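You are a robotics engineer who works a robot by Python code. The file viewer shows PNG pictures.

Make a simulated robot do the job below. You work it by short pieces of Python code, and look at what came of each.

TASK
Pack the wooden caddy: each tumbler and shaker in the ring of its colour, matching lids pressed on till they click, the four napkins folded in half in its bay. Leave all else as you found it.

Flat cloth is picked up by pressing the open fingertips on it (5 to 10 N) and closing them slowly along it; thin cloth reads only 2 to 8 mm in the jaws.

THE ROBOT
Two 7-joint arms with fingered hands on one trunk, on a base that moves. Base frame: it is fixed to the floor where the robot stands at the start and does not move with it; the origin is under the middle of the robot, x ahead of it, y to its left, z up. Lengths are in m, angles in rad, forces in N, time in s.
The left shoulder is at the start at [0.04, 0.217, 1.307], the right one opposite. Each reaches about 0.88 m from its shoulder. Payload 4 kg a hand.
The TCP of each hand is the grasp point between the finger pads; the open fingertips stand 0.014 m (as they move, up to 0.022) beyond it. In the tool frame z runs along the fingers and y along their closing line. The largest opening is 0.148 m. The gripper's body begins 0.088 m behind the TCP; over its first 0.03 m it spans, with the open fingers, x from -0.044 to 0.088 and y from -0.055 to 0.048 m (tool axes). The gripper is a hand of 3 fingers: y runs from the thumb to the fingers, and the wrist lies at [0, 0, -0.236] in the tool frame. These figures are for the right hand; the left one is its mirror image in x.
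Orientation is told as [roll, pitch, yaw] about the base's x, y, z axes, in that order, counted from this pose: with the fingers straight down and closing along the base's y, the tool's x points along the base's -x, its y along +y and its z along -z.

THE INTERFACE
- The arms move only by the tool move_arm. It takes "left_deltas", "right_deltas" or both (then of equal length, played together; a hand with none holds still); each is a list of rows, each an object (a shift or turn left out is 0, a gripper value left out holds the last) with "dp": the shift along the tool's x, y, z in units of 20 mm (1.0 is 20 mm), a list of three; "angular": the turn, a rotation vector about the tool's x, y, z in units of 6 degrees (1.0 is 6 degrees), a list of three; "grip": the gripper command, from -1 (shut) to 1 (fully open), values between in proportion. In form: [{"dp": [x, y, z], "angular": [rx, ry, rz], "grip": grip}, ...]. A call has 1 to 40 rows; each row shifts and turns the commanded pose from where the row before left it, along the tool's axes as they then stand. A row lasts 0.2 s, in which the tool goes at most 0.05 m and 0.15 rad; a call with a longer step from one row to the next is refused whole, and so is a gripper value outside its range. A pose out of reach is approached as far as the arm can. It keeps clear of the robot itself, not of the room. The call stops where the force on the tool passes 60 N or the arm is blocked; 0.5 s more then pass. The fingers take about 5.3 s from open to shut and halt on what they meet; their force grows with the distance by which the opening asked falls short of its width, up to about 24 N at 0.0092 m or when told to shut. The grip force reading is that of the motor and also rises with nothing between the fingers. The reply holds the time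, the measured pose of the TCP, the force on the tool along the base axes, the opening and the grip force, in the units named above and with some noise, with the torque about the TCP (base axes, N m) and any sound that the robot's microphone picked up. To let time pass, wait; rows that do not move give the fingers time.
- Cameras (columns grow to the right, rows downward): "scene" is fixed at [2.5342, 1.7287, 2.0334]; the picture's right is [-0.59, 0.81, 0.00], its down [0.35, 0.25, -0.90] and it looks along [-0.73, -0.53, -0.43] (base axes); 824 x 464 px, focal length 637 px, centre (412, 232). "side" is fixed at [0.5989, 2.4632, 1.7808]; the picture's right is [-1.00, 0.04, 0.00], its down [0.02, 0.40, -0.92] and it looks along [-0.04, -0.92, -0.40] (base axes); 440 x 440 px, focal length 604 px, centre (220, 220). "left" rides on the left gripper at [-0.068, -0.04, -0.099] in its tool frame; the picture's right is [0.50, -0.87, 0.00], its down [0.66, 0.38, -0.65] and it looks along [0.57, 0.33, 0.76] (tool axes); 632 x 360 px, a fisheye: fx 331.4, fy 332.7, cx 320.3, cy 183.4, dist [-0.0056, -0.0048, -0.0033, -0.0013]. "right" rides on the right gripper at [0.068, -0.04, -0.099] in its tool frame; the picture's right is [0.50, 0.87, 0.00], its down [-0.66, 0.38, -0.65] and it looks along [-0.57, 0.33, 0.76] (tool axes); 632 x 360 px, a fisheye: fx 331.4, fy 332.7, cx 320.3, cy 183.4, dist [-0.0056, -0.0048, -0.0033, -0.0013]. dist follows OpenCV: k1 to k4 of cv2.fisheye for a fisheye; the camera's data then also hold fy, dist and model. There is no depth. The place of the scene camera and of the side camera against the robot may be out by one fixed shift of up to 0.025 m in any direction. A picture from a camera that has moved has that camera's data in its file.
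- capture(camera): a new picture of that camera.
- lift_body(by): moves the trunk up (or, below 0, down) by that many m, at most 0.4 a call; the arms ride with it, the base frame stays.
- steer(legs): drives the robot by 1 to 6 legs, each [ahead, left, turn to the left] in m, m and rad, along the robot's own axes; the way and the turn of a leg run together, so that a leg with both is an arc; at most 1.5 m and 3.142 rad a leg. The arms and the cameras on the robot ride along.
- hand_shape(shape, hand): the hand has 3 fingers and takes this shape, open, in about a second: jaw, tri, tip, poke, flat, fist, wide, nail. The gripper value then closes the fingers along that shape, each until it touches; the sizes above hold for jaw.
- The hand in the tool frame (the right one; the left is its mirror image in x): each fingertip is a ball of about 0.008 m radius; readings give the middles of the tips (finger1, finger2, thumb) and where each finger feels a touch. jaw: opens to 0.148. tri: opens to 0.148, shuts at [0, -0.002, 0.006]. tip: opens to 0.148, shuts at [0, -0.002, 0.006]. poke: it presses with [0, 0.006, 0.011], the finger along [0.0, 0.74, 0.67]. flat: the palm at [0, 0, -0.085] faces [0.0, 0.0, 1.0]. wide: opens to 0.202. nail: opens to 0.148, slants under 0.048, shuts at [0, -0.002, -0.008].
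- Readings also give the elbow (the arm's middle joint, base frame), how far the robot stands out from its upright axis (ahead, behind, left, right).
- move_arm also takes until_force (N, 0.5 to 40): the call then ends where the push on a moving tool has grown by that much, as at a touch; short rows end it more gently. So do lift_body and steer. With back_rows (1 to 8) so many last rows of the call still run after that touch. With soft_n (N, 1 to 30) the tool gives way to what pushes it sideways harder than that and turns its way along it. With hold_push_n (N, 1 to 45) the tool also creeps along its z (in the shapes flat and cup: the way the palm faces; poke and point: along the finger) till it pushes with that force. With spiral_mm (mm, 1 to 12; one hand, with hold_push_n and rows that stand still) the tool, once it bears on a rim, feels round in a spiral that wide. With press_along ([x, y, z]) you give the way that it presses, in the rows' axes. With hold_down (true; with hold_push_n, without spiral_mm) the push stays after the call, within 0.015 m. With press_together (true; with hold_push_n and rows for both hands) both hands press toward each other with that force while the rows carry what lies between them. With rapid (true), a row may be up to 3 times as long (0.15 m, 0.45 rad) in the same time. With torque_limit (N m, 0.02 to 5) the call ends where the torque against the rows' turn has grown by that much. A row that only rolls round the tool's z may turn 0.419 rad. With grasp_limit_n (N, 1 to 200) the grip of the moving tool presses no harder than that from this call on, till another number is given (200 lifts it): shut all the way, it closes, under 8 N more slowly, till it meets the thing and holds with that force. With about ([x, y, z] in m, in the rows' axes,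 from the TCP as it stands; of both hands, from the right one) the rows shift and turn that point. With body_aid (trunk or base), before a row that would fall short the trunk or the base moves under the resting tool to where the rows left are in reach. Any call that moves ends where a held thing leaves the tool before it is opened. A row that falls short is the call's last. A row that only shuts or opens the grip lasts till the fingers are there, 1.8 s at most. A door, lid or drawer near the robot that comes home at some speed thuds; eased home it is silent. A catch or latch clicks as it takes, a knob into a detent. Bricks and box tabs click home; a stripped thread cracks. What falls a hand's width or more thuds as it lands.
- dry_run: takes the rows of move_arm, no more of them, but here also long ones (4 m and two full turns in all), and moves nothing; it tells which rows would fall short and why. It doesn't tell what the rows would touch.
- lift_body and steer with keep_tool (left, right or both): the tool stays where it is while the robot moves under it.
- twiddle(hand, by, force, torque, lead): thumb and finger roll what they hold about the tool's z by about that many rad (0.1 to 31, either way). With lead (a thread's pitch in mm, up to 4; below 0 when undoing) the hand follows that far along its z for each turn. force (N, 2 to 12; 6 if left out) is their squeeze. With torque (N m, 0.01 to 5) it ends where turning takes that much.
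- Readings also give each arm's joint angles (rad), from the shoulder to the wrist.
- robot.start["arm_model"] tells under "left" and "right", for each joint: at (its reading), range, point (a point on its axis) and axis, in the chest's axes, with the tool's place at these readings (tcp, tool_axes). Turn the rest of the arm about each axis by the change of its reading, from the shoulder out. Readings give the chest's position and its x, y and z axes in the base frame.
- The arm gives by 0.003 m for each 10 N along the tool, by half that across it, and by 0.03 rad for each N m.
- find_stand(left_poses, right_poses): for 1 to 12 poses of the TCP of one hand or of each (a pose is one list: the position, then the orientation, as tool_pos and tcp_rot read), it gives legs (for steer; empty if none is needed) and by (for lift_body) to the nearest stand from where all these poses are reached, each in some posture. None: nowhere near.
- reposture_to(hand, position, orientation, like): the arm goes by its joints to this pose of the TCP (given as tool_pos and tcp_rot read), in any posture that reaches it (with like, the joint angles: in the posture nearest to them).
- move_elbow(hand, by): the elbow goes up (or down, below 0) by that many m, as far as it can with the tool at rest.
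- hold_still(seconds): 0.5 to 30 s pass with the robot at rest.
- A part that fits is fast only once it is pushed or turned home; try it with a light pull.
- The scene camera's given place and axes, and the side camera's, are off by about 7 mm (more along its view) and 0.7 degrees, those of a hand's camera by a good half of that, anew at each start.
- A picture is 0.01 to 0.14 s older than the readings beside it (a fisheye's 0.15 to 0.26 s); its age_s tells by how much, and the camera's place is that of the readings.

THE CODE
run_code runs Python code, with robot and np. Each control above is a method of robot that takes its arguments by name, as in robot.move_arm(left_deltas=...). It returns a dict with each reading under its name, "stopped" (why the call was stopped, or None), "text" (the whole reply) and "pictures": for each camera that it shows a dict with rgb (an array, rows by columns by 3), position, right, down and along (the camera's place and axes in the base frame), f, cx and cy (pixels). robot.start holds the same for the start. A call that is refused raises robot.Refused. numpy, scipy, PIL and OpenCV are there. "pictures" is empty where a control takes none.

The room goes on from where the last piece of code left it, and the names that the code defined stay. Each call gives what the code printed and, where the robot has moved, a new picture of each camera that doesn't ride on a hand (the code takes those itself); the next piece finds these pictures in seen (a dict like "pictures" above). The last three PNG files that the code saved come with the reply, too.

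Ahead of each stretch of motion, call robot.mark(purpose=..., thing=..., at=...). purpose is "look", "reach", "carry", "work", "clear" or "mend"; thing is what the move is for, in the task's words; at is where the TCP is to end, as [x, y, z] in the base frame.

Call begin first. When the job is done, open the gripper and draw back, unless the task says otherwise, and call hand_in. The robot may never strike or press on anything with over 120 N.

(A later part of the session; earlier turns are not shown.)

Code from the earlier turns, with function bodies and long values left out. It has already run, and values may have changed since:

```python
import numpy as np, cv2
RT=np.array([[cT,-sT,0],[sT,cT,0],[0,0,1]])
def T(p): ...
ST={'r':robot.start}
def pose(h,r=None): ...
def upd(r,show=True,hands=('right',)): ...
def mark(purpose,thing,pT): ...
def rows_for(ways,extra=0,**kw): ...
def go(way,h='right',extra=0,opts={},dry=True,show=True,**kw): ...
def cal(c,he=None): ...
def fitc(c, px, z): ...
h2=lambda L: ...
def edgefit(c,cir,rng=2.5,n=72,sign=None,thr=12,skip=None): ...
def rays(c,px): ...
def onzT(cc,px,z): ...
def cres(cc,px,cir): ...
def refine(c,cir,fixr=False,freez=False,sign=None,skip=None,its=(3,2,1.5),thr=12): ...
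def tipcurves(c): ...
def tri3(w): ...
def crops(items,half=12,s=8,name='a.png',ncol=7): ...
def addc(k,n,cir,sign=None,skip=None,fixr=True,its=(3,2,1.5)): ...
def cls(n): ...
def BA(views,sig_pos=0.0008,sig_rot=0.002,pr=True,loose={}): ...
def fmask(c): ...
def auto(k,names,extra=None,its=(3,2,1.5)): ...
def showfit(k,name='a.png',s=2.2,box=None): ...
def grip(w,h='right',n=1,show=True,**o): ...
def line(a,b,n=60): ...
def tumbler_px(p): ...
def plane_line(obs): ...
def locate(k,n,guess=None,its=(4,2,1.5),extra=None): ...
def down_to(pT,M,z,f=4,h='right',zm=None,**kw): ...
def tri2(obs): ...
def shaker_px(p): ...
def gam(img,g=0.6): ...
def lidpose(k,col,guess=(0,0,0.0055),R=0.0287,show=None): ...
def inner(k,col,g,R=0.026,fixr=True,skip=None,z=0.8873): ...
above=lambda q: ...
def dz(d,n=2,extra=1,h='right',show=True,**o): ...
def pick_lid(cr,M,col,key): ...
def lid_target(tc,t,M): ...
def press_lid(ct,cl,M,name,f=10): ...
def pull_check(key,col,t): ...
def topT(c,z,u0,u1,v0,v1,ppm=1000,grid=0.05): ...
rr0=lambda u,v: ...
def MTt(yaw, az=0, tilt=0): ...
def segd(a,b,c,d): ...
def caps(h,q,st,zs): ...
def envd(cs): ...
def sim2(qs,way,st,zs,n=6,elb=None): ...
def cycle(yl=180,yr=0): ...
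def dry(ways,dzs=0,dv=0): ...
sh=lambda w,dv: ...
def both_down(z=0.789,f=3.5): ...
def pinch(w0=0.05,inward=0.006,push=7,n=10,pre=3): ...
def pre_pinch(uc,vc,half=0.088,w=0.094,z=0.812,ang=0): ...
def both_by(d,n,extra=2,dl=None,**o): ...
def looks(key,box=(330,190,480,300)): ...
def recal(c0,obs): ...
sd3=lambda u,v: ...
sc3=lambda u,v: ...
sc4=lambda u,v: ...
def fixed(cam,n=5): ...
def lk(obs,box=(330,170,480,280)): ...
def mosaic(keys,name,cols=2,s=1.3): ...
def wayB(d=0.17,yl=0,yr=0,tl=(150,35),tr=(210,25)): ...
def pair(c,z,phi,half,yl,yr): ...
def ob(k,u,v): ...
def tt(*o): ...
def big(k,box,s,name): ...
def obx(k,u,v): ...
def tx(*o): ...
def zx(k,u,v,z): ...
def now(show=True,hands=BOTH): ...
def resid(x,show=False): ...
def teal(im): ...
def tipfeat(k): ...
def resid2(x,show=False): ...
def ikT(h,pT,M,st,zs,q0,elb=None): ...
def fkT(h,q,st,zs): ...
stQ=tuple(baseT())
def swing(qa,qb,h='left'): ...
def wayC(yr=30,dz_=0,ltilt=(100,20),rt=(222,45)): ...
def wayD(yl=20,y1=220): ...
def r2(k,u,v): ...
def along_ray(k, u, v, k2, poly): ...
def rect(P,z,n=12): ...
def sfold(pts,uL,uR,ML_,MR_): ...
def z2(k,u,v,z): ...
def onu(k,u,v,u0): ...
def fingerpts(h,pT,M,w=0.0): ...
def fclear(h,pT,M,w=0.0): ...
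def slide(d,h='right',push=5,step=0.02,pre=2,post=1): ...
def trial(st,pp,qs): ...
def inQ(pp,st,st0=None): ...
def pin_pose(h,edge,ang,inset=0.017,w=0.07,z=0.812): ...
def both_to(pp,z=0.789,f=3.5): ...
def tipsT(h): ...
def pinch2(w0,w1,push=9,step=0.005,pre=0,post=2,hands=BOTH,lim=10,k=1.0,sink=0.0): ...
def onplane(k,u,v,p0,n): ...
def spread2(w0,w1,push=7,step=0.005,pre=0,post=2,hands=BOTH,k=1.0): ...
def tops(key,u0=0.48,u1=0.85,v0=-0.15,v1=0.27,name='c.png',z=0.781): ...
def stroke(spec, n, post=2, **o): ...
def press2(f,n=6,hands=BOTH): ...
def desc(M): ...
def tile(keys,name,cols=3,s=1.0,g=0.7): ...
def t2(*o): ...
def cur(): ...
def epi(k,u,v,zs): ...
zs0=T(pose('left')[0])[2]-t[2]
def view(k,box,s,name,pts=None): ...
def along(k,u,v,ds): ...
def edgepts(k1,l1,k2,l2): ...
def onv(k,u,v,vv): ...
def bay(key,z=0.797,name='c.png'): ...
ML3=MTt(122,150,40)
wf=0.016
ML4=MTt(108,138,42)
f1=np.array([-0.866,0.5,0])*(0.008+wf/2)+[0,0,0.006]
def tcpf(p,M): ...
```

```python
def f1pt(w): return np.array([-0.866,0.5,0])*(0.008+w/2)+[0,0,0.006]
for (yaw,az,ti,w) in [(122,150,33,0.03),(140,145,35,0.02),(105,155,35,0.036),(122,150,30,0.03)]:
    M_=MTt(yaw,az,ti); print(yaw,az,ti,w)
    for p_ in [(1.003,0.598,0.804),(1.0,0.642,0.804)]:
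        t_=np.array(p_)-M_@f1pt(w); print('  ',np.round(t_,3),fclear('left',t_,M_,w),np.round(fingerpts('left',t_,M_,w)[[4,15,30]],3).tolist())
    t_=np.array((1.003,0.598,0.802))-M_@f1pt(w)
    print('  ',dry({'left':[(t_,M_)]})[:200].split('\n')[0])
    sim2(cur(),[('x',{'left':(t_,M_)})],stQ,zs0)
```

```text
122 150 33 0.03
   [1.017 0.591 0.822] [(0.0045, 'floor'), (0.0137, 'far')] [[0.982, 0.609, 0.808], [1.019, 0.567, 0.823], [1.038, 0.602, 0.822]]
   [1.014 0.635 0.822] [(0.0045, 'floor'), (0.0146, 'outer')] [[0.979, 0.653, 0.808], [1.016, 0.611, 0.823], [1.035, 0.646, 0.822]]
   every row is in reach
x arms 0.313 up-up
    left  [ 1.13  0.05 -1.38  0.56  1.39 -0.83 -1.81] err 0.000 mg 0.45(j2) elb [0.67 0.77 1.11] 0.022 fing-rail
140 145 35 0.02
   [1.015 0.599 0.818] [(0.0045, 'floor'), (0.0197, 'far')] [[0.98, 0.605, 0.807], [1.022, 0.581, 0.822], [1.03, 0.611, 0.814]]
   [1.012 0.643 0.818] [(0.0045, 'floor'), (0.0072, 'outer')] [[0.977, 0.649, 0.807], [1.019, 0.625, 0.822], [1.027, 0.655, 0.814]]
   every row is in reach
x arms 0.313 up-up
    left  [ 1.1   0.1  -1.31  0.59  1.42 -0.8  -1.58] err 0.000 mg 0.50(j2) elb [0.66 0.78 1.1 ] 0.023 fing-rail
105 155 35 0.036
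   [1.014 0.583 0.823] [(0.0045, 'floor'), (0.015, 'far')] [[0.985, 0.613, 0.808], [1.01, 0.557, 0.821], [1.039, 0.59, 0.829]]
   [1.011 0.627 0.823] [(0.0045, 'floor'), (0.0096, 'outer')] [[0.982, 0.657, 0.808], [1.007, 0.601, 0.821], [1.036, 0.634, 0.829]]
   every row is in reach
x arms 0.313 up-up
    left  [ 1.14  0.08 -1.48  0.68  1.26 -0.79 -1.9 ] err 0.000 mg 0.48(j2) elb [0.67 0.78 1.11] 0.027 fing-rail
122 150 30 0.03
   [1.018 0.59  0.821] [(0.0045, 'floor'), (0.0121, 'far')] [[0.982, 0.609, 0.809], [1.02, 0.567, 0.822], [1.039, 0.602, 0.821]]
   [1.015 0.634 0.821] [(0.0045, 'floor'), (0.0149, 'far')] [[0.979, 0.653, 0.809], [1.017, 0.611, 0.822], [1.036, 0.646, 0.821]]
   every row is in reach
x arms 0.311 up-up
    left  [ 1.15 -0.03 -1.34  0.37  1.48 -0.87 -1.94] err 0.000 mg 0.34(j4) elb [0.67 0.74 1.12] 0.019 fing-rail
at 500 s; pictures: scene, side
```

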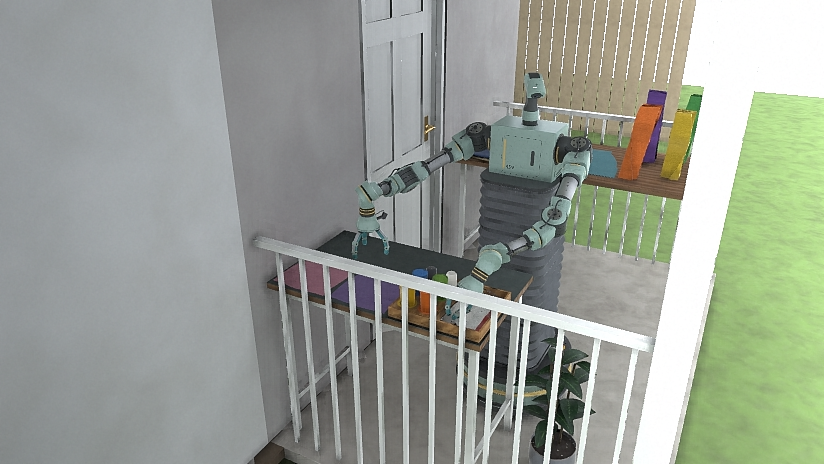

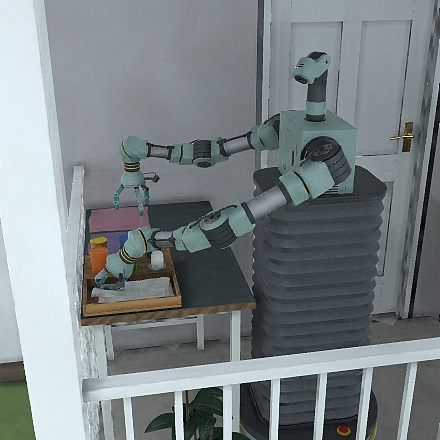

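```python
wf=0.03; ML5=MTt(122,150,33)
def tcpf(p,M,w=None): return np.array(p)-M@f1pt(wf if w is None else w)
mark('mend','white napkin',tcpf((1.003,0.597,0.804),ML5))
go([(tcpf((0.999,0.571,0.832),ML3,0.016),ML3),(tcpf((1.003,0.598,0.848),ML5),ML5,wf),(tcpf((1.006,0.619,0.83),ML5),ML5),(tcpf((1.003,0.599,0.813),ML5),ML5)],h='left',vmax=0.06,extra=1,show=False)
go([(tcpf((1.003,0.597,0.798),ML5),ML5)],h='left',vmax=0.008,opts=dict(until_force=3))
print(tipsT('left'))
r=upd(robot.move_arm(left_deltas=[{},{},{}]),True,('left',))
looks('w48',(420,230,540,340)); view('w48l',(20,0,460,260),3,'b.png'); bay('w48')
```

```text
rows 10
t 505.1 stopped: stopped in row 10 (left hand): the force on the tool changed by as much as was asked; the commanded pose now lies on the row's line, as far along as the tool got | base [0.2008, 0.6097, 0.119] chest z 1.2577
  left T [1.0181 0.5896 0.8182] rpy [-16.9  28.7 117.8] F [3.2, 0.6, 3.7] M [-0.02, 0.45, -0.12] w 0.03 gf 0.1 q [1.126, 0.026, -1.347, 0.524, 1.379, -0.827, -1.838] elb [0.66 0.76 1.11]
  extra {"left joints allow a turn about the tool's z of": [1.047, -4.887], 'stops so far': '1, the hardest at 64 N', 'stopped in row 10 (left hand)': "the force on the tool changed by as much as was asked; the commanded pose now lies on the row's line, as far along as the tool got"}
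[[1.0043 0.5967 0.8022]
 [1.0193 0.5659 0.8194]
 [1.0386 0.6011 0.8192]]
t 506.1 stopped: None | base [0.2008, 0.6097, 0.119] chest z 1.2578
  left T [1.018  0.5897 0.8188] rpy [-16.9  28.7 117.7] F [3.1, 0.1, 4.4] M [0.02, 0.42, -0.08] w 0.0296 gf 0.1 q [1.126, 0.028, -1.347, 0.525, 1.379, -0.827, -1.838] elb [0.66 0.76 1.11]
  extra {'left_mean force': [2.98, 0.22, 4.24], 'right_mean force': [0.76, 0.91, 0.12], "left joints allow a turn about the tool's z of": [1.047, -4.887], 'stops so far': '1, the hardest at 64 N'}
at 506 s; pictures: scene, side, a.png, b.png, c.png
```

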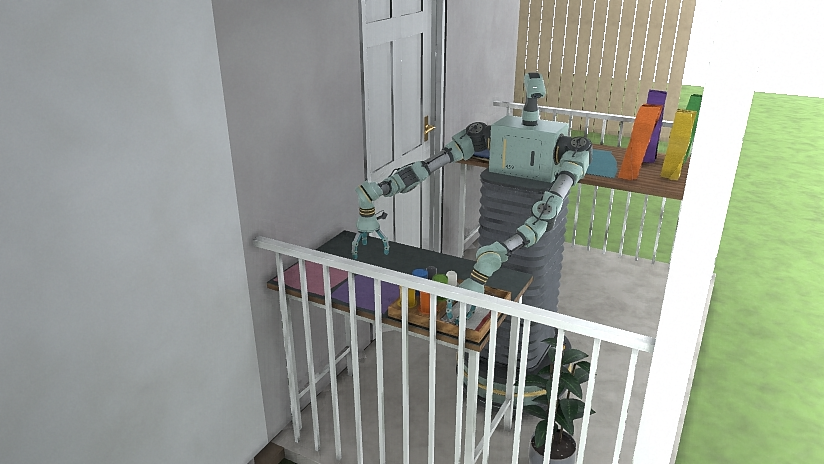

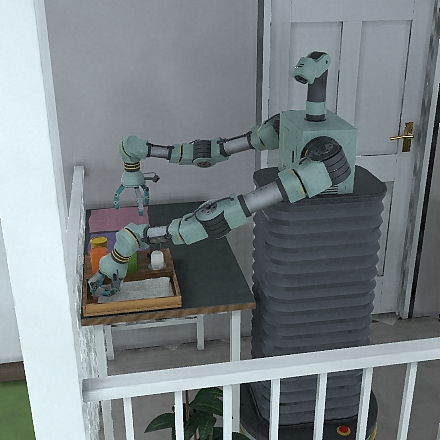

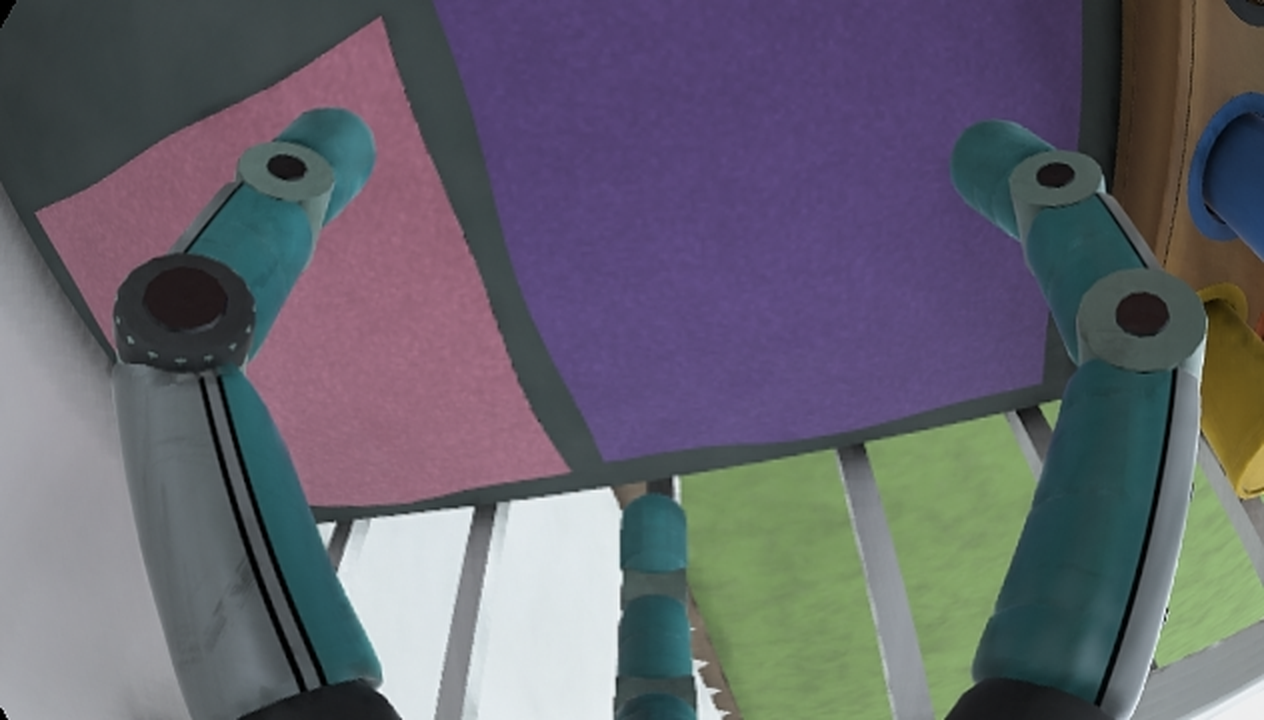

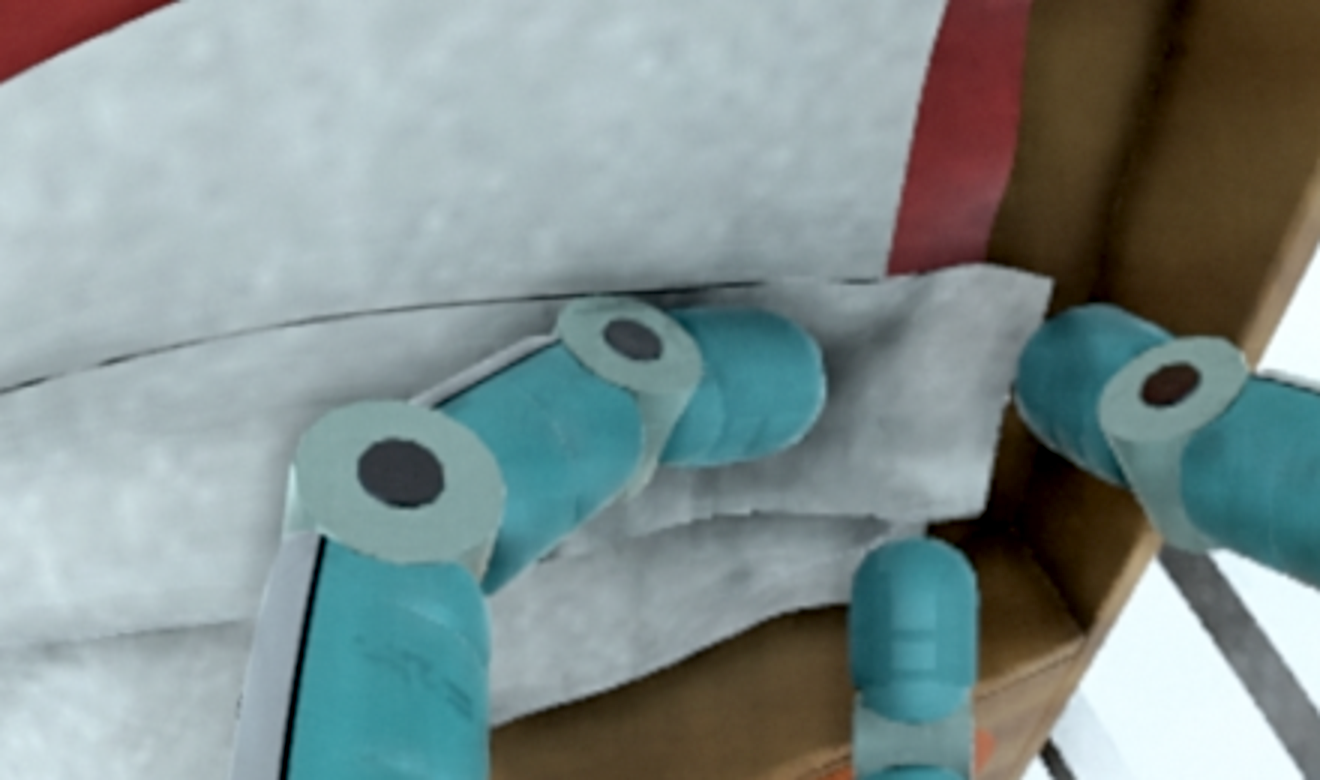

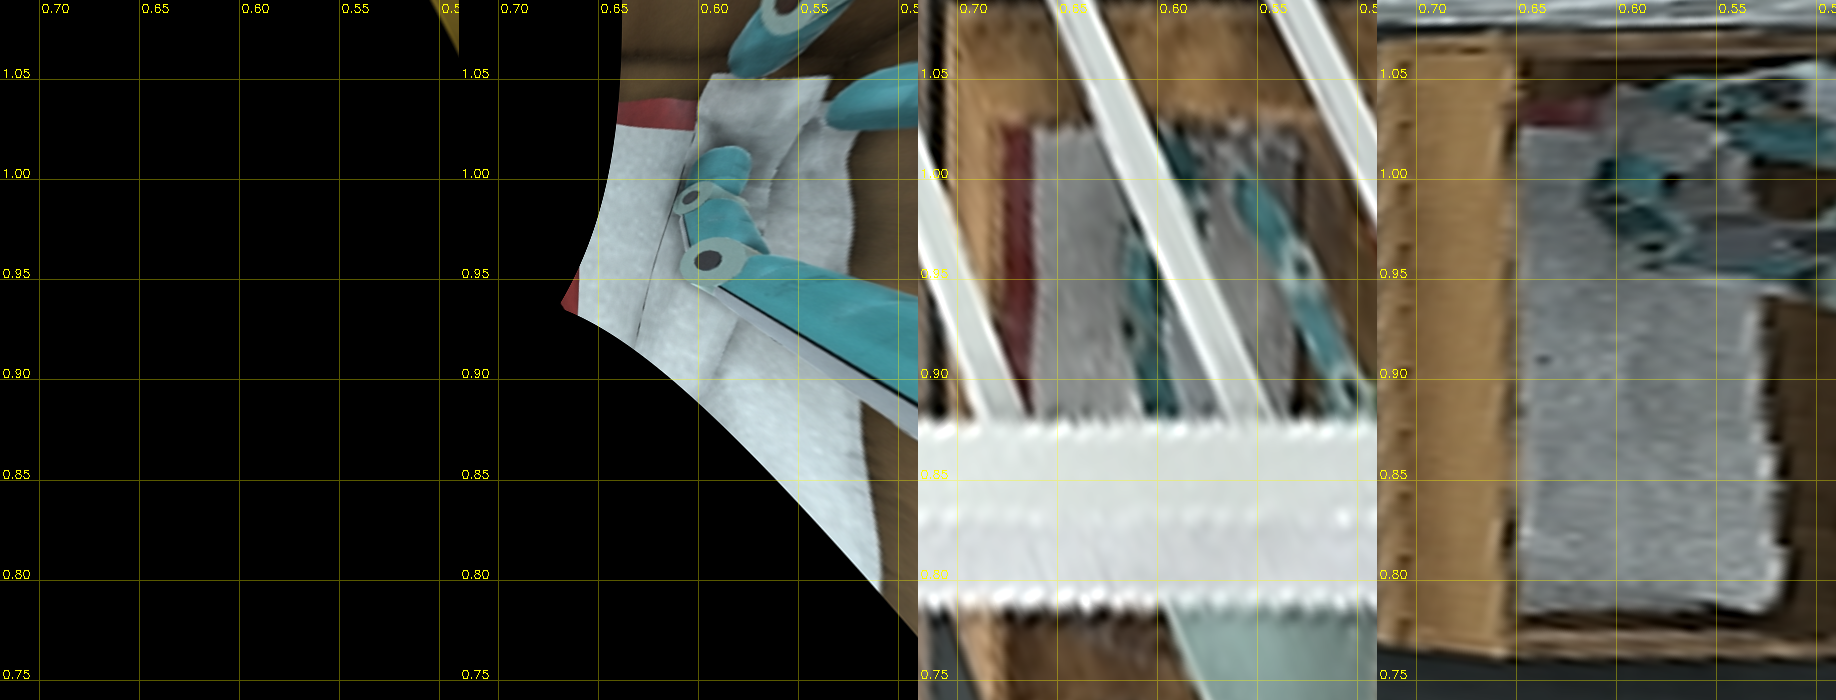

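```python
def dragL(d,n,post=3,h='left',**o):
    M=pose(h)[1]; dd=M.T@(RT@np.array(d))/n/0.02
    return upd(robot.move_arm(**{h+'_deltas':[{'dp':[float(x) for x in dd]}]*n+[{}]*post},**o),True,(h,))
mark('mend','white napkin',T(pose('left')[0])+[0,0.045,0])
dragL((0,0.02,0.0002),3)
print(tipsT('left'))
looks('w49',(420,230,540,340)); view('w49l',(20,0,460,260),3,'b.png'); bay('w49')
```

```text
t 507.4 stopped: None | base [0.2008, 0.6097, 0.119] chest z 1.2578
  left T [1.0177 0.6087 0.8193] rpy [-16.9  28.7 117.7] F [2.4, -1.7, 5.1] M [0.14, 0.46, -0.01] w 0.03 gf 0.0 q [1.119, 0.086, -1.34, 0.592, 1.377, -0.841, -1.827] elb [0.66 0.78 1.1 ]
  extra {'left_mean force': [2.36, -1.54, 5.06], 'right_mean force': [0.76, 0.92, 0.16], "left joints allow a turn about the tool's z of": [1.047, -4.887], 'stops so far': '1, the hardest at 64 N'}
[[1.003  0.6151 0.8022]
 [1.0189 0.5849 0.8205]
 [1.0382 0.6201 0.8203]]
at 507 s; pictures: scene, side, a.png, b.png, c.png
```

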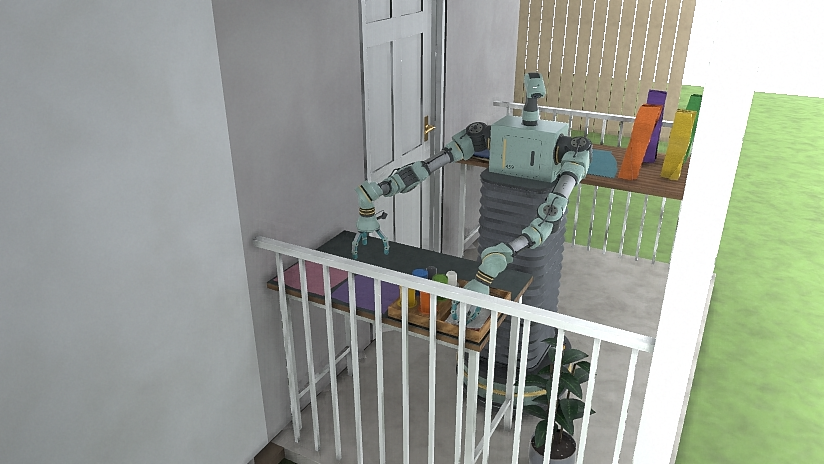

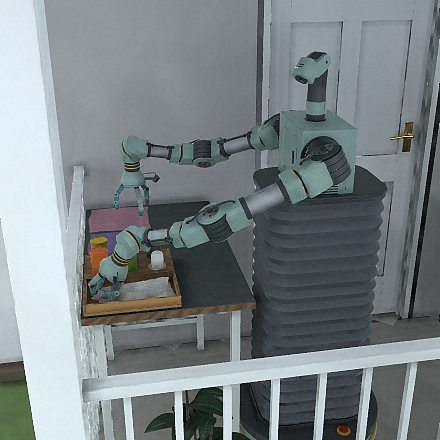

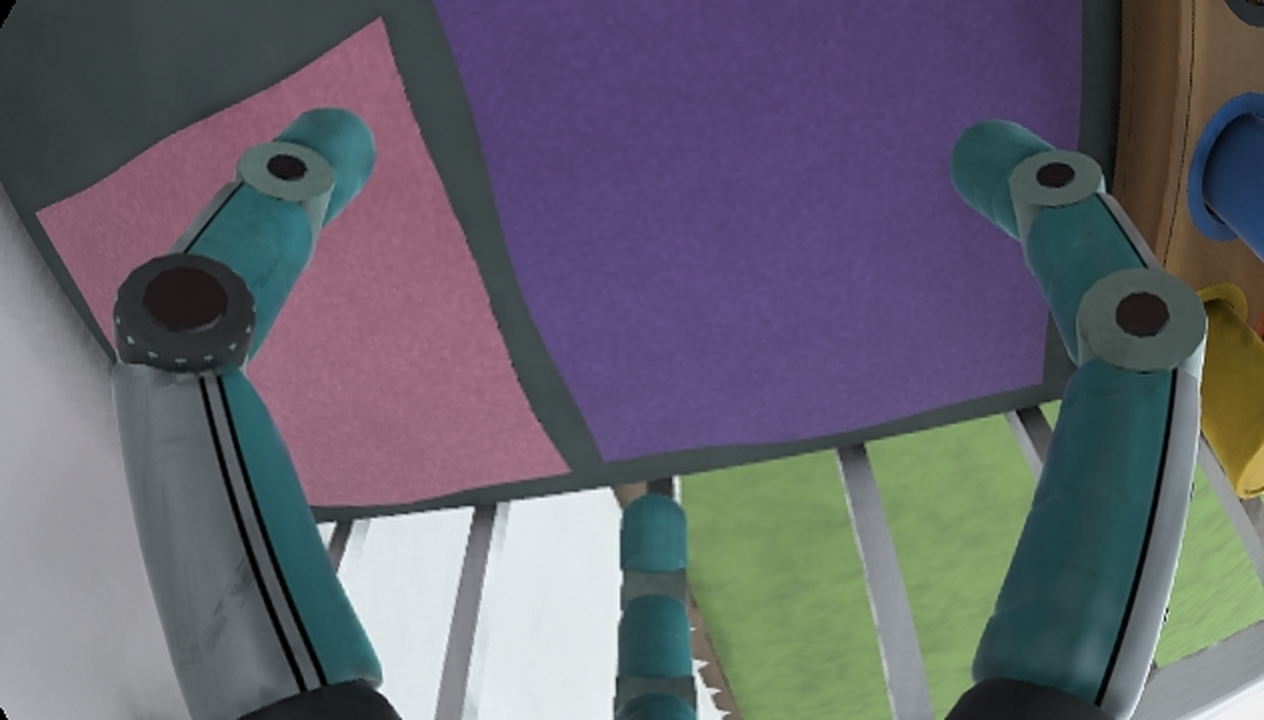

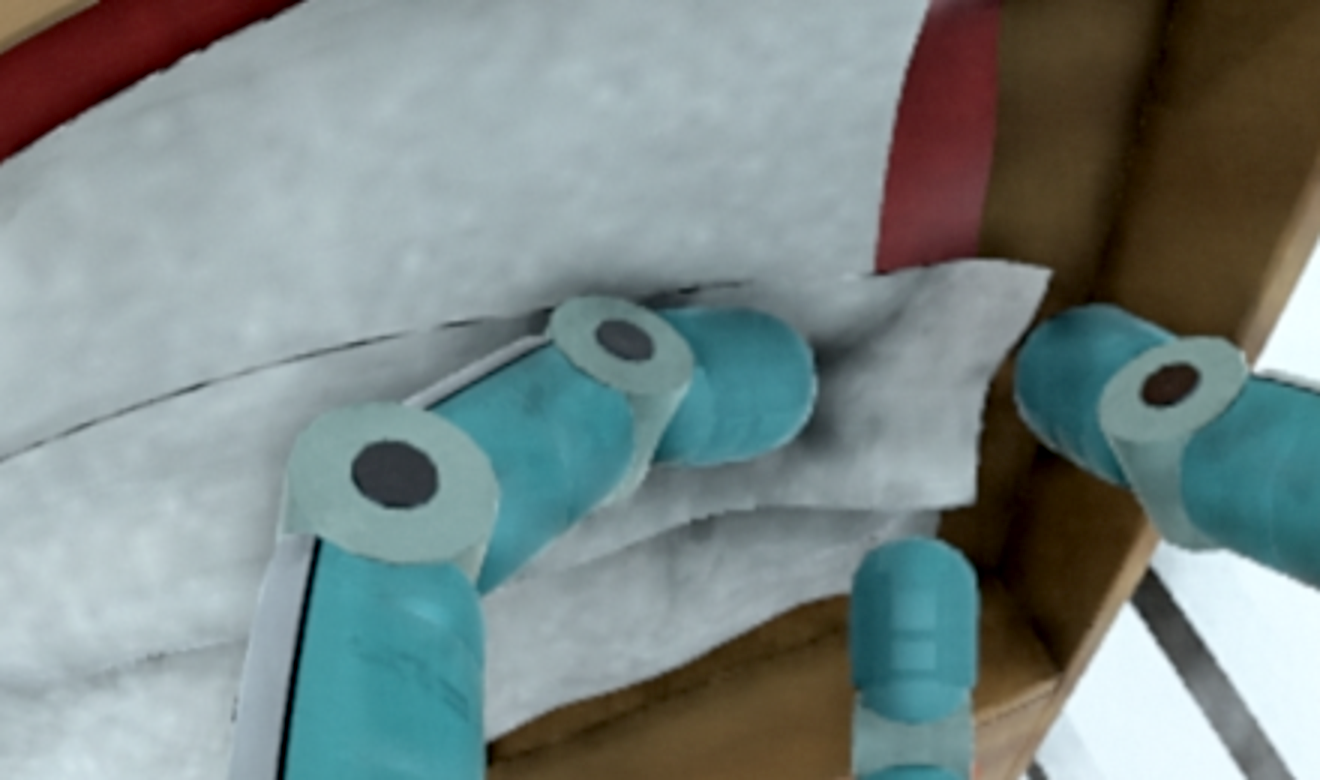

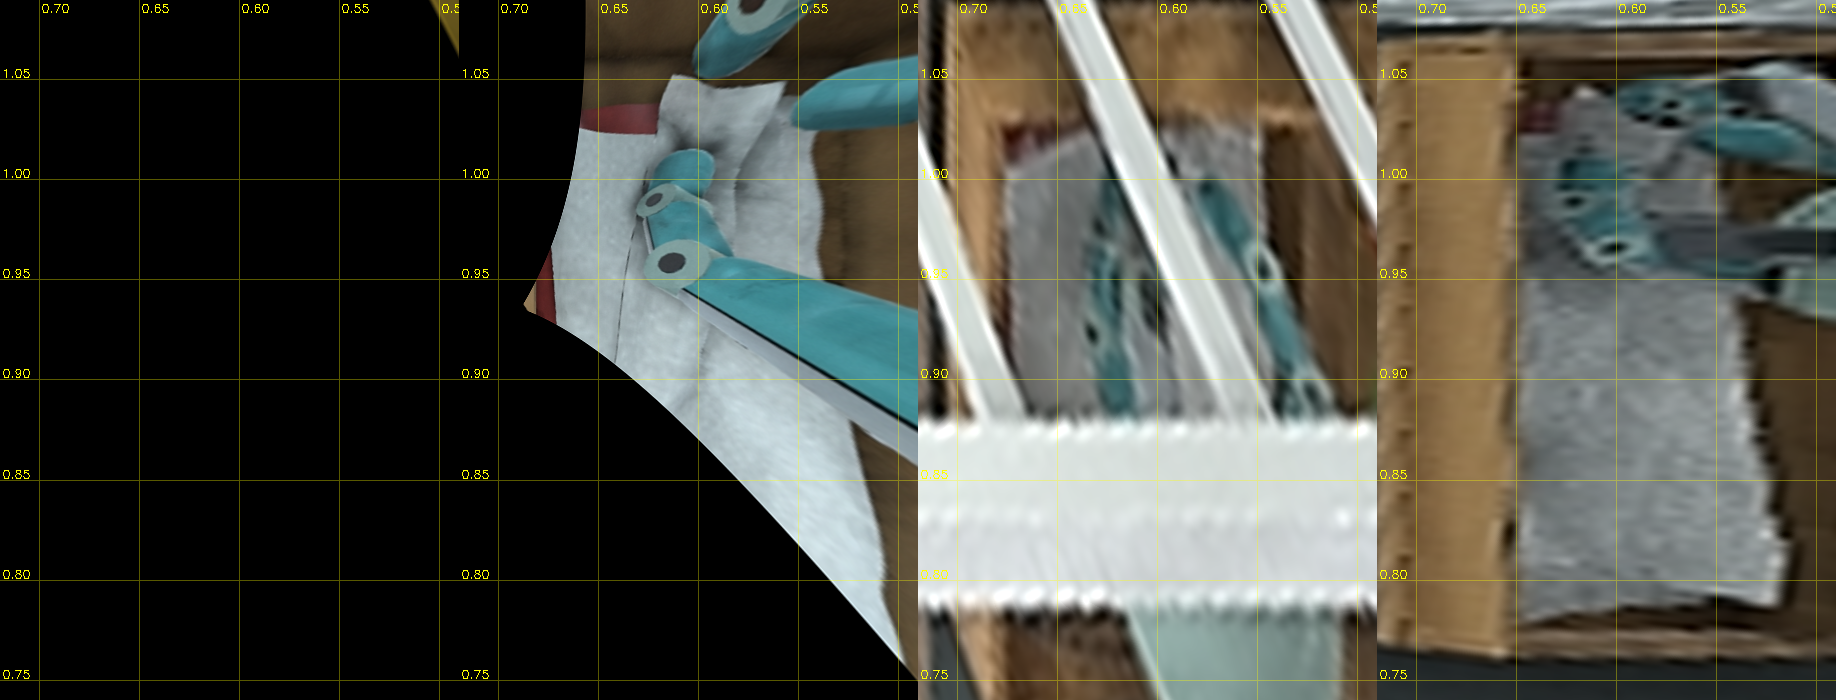

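```python
mark('mend','white napkin',T(pose('left')[0])+[0,-0.02,0])
dragL((0,-0.0205,0.0),3)
print(tipsT('left'))
looks('w50',(420,230,540,340)); view('w50l',(20,0,460,260),3,'b.png'); bay('w50')
```

```text
t 508.8 stopped: None | base [0.2008, 0.6097, 0.119] chest z 1.2578
  left T [1.0185 0.5907 0.8195] rpy [-17.   28.6 117.8] F [2.4, 1.7, 5.1] M [0.04, 0.42, -0.13] w 0.0304 gf 0.0 q [1.126, 0.024, -1.335, 0.52, 1.372, -0.836, -1.841] elb [0.66 0.76 1.11]
  extra {'left_mean force': [2.13, 1.88, 5.82], 'right_mean force': [0.81, 0.91, 0.16], "left joints allow a turn about the tool's z of": [1.047, -4.887], 'stops so far': '1, the hardest at 64 N'}
[[1.0045 0.5992 0.801 ]
 [1.0197 0.5669 0.8206]
 [1.0389 0.6021 0.8206]]
at 509 s; pictures: scene, side, a.png, b.png, c.png
```

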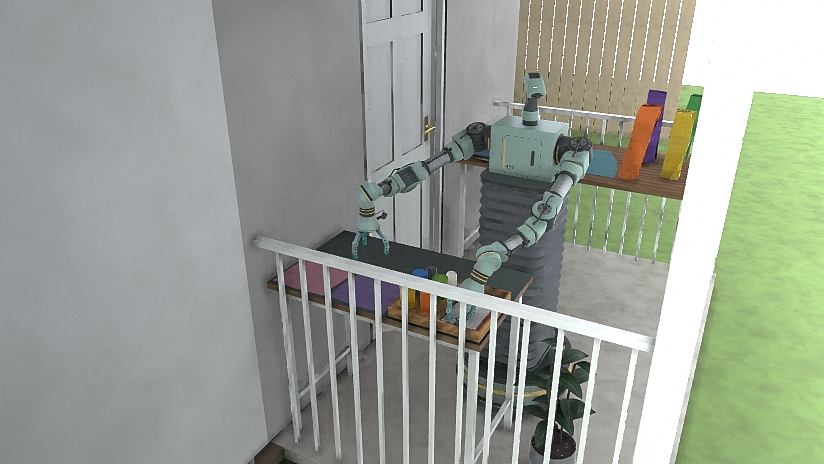

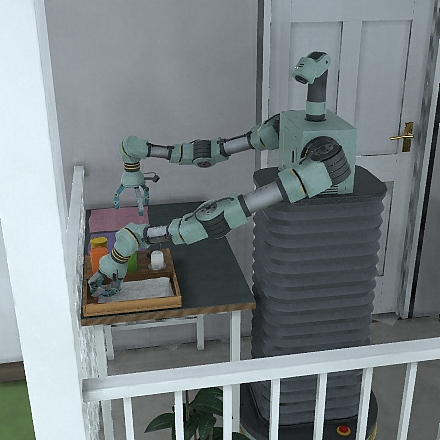

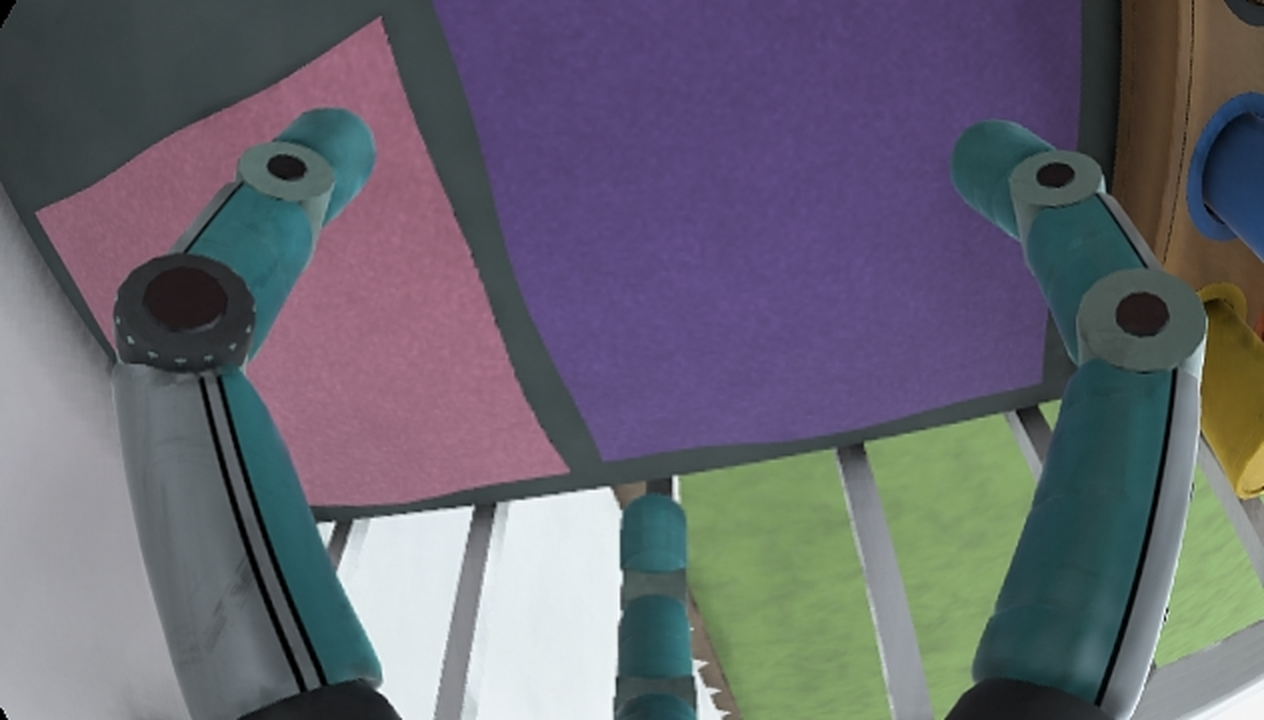

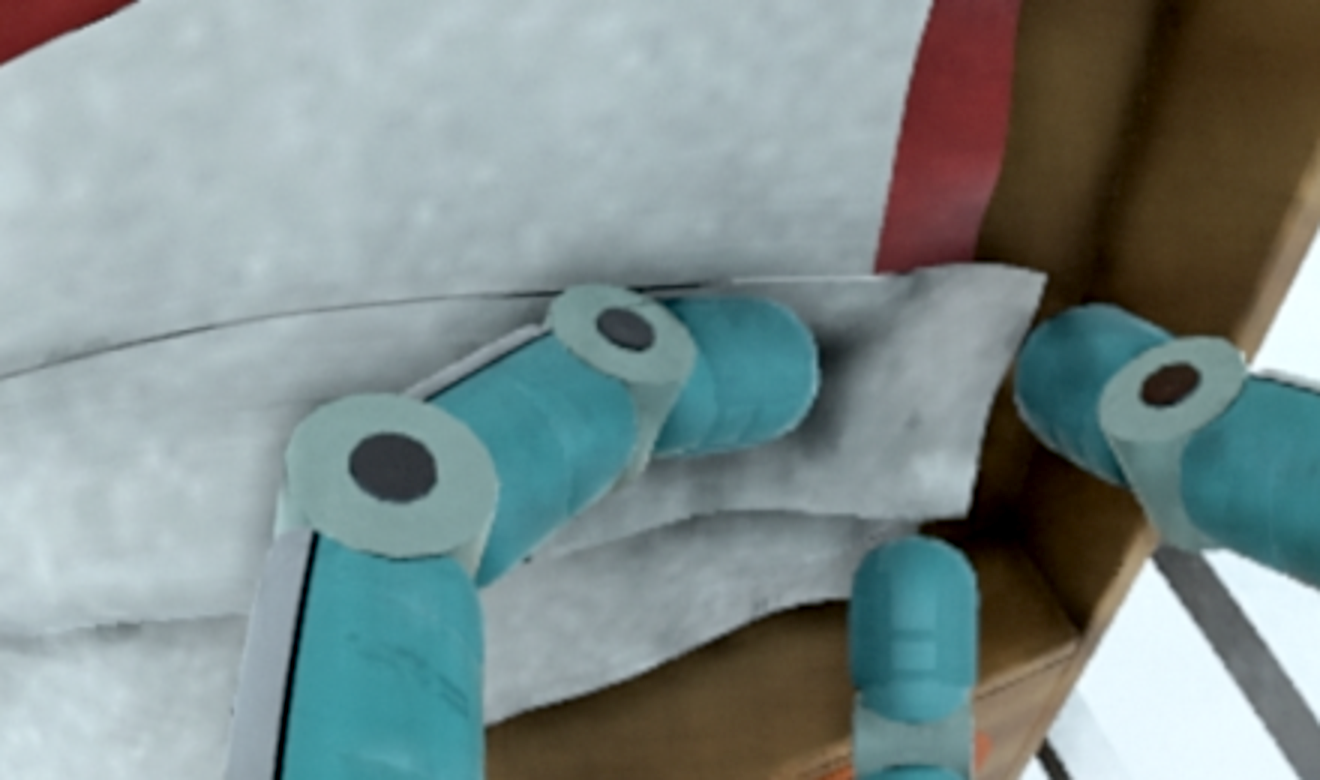

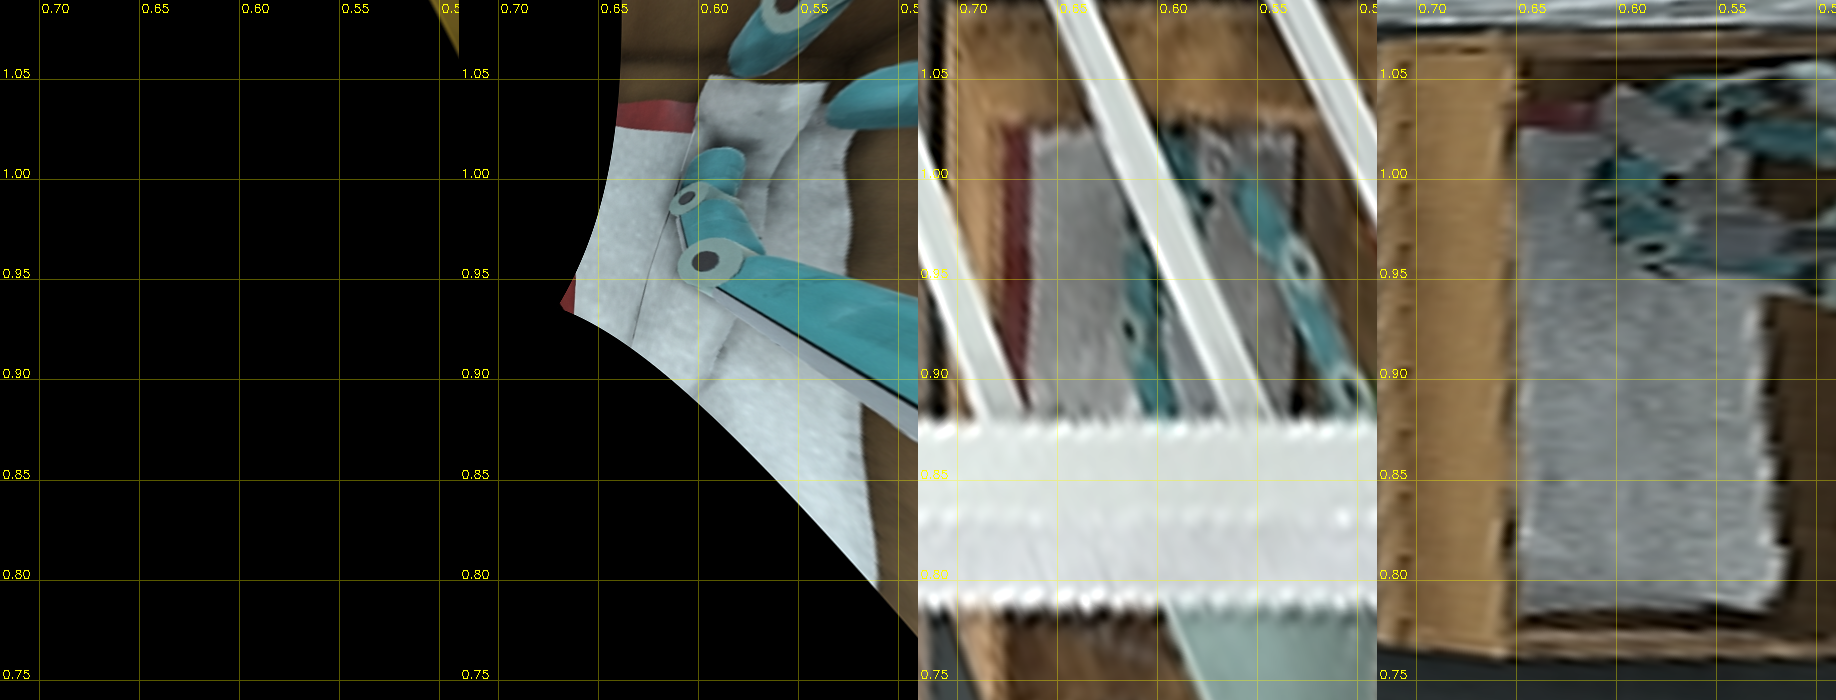

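```python
ML6=MTt(75,160,42)
print(dry({'left':[((1.015,0.595,0.84),ML5),((1.02,0.605,0.90),ML6),((1.042,0.588,0.812),ML6),((1.045,0.64,0.812),ML6)]}))
sim2(cur(),[('x',{'left':((1.02,0.605,0.90),ML6)}),('y',{'left':((1.042,0.588,0.812),ML6)})],stQ,zs0)
mark('mend','white napkin',(1.01,0.61,0.90))
go([((1.016,0.592,0.845),ML5),((1.01,0.61,0.90),ML6)],h='left',vmax=0.08,vlim=[0.05,None])
upd(robot.hand_shape(shape='poke',hand='left'),True,('left',))
print(ST['r']['left_fingertips']); print(tipsT('left'))
looks('w51',(420,230,540,340))
```

```text
every row is in reach
left fingertips at the last pose, as now bent (base frame): [[0.94, 0.801, 0.797], [0.935, 0.761, 0.799], [0.963, 0.779, 0.821]]
x arms 0.313 up-up
    left  [ 1.24  0.27 -1.55  1.09  1.05 -0.89 -2.04] err 0.000 mg 0.67(j2) elb [0.68 0.85 1.14] 0.021 fing-rail
y arms 0.312 up-up
    left  [ 1.12  0.01 -1.56  0.48  1.19 -0.55 -2.5 ] err 0.000 mg 0.41(j2) elb [0.66 0.75 1.1 ] 0.003 fing-rail
rows 11
t 511.7 stopped: None | base [0.2008, 0.6097, 0.119] chest z 1.2573
  left T [1.0091 0.6091 0.8985] rpy [-42.    3.2  73.6] F [2.7, -0.2, 2.2] M [0.11, 0.54, -0.03] w 0.0296 gf 0.0 q [1.234, 0.295, -1.56, 1.161, 1.016, -0.915, -1.984] elb [0.67 0.86 1.14]
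  extra {"left joints allow a turn about the tool's z of": [1.571, -5.585], 'stops so far': '1, the hardest at 64 N'}
t 513.3 stopped: None | base [0.2008, 0.6097, 0.119] chest z 1.2573
  left T [1.009  0.6091 0.8983] rpy [-42.    3.3  73.6] F [3.0, 0.1, 2.1] M [0.06, 0.55, -0.08] w 0.0 gf 0.1 q [1.234, 0.297, -1.56, 1.161, 1.016, -0.915, -1.983] elb [0.67 0.86 1.14]
  extra {'stops so far': '1, the hardest at 64 N'}
[[-0.0167, 0.0087, -0.0309], [0.0149, 0.0083, -0.0298], [0.0004, 0.0027, 0.006]]
[[0.9879 0.6337 0.9144]
 [0.98   0.6031 0.9157]
 [1.0107 0.6078 0.8921]]
at 513 s; pictures: scene, side, a.png, b.png, c.png
```

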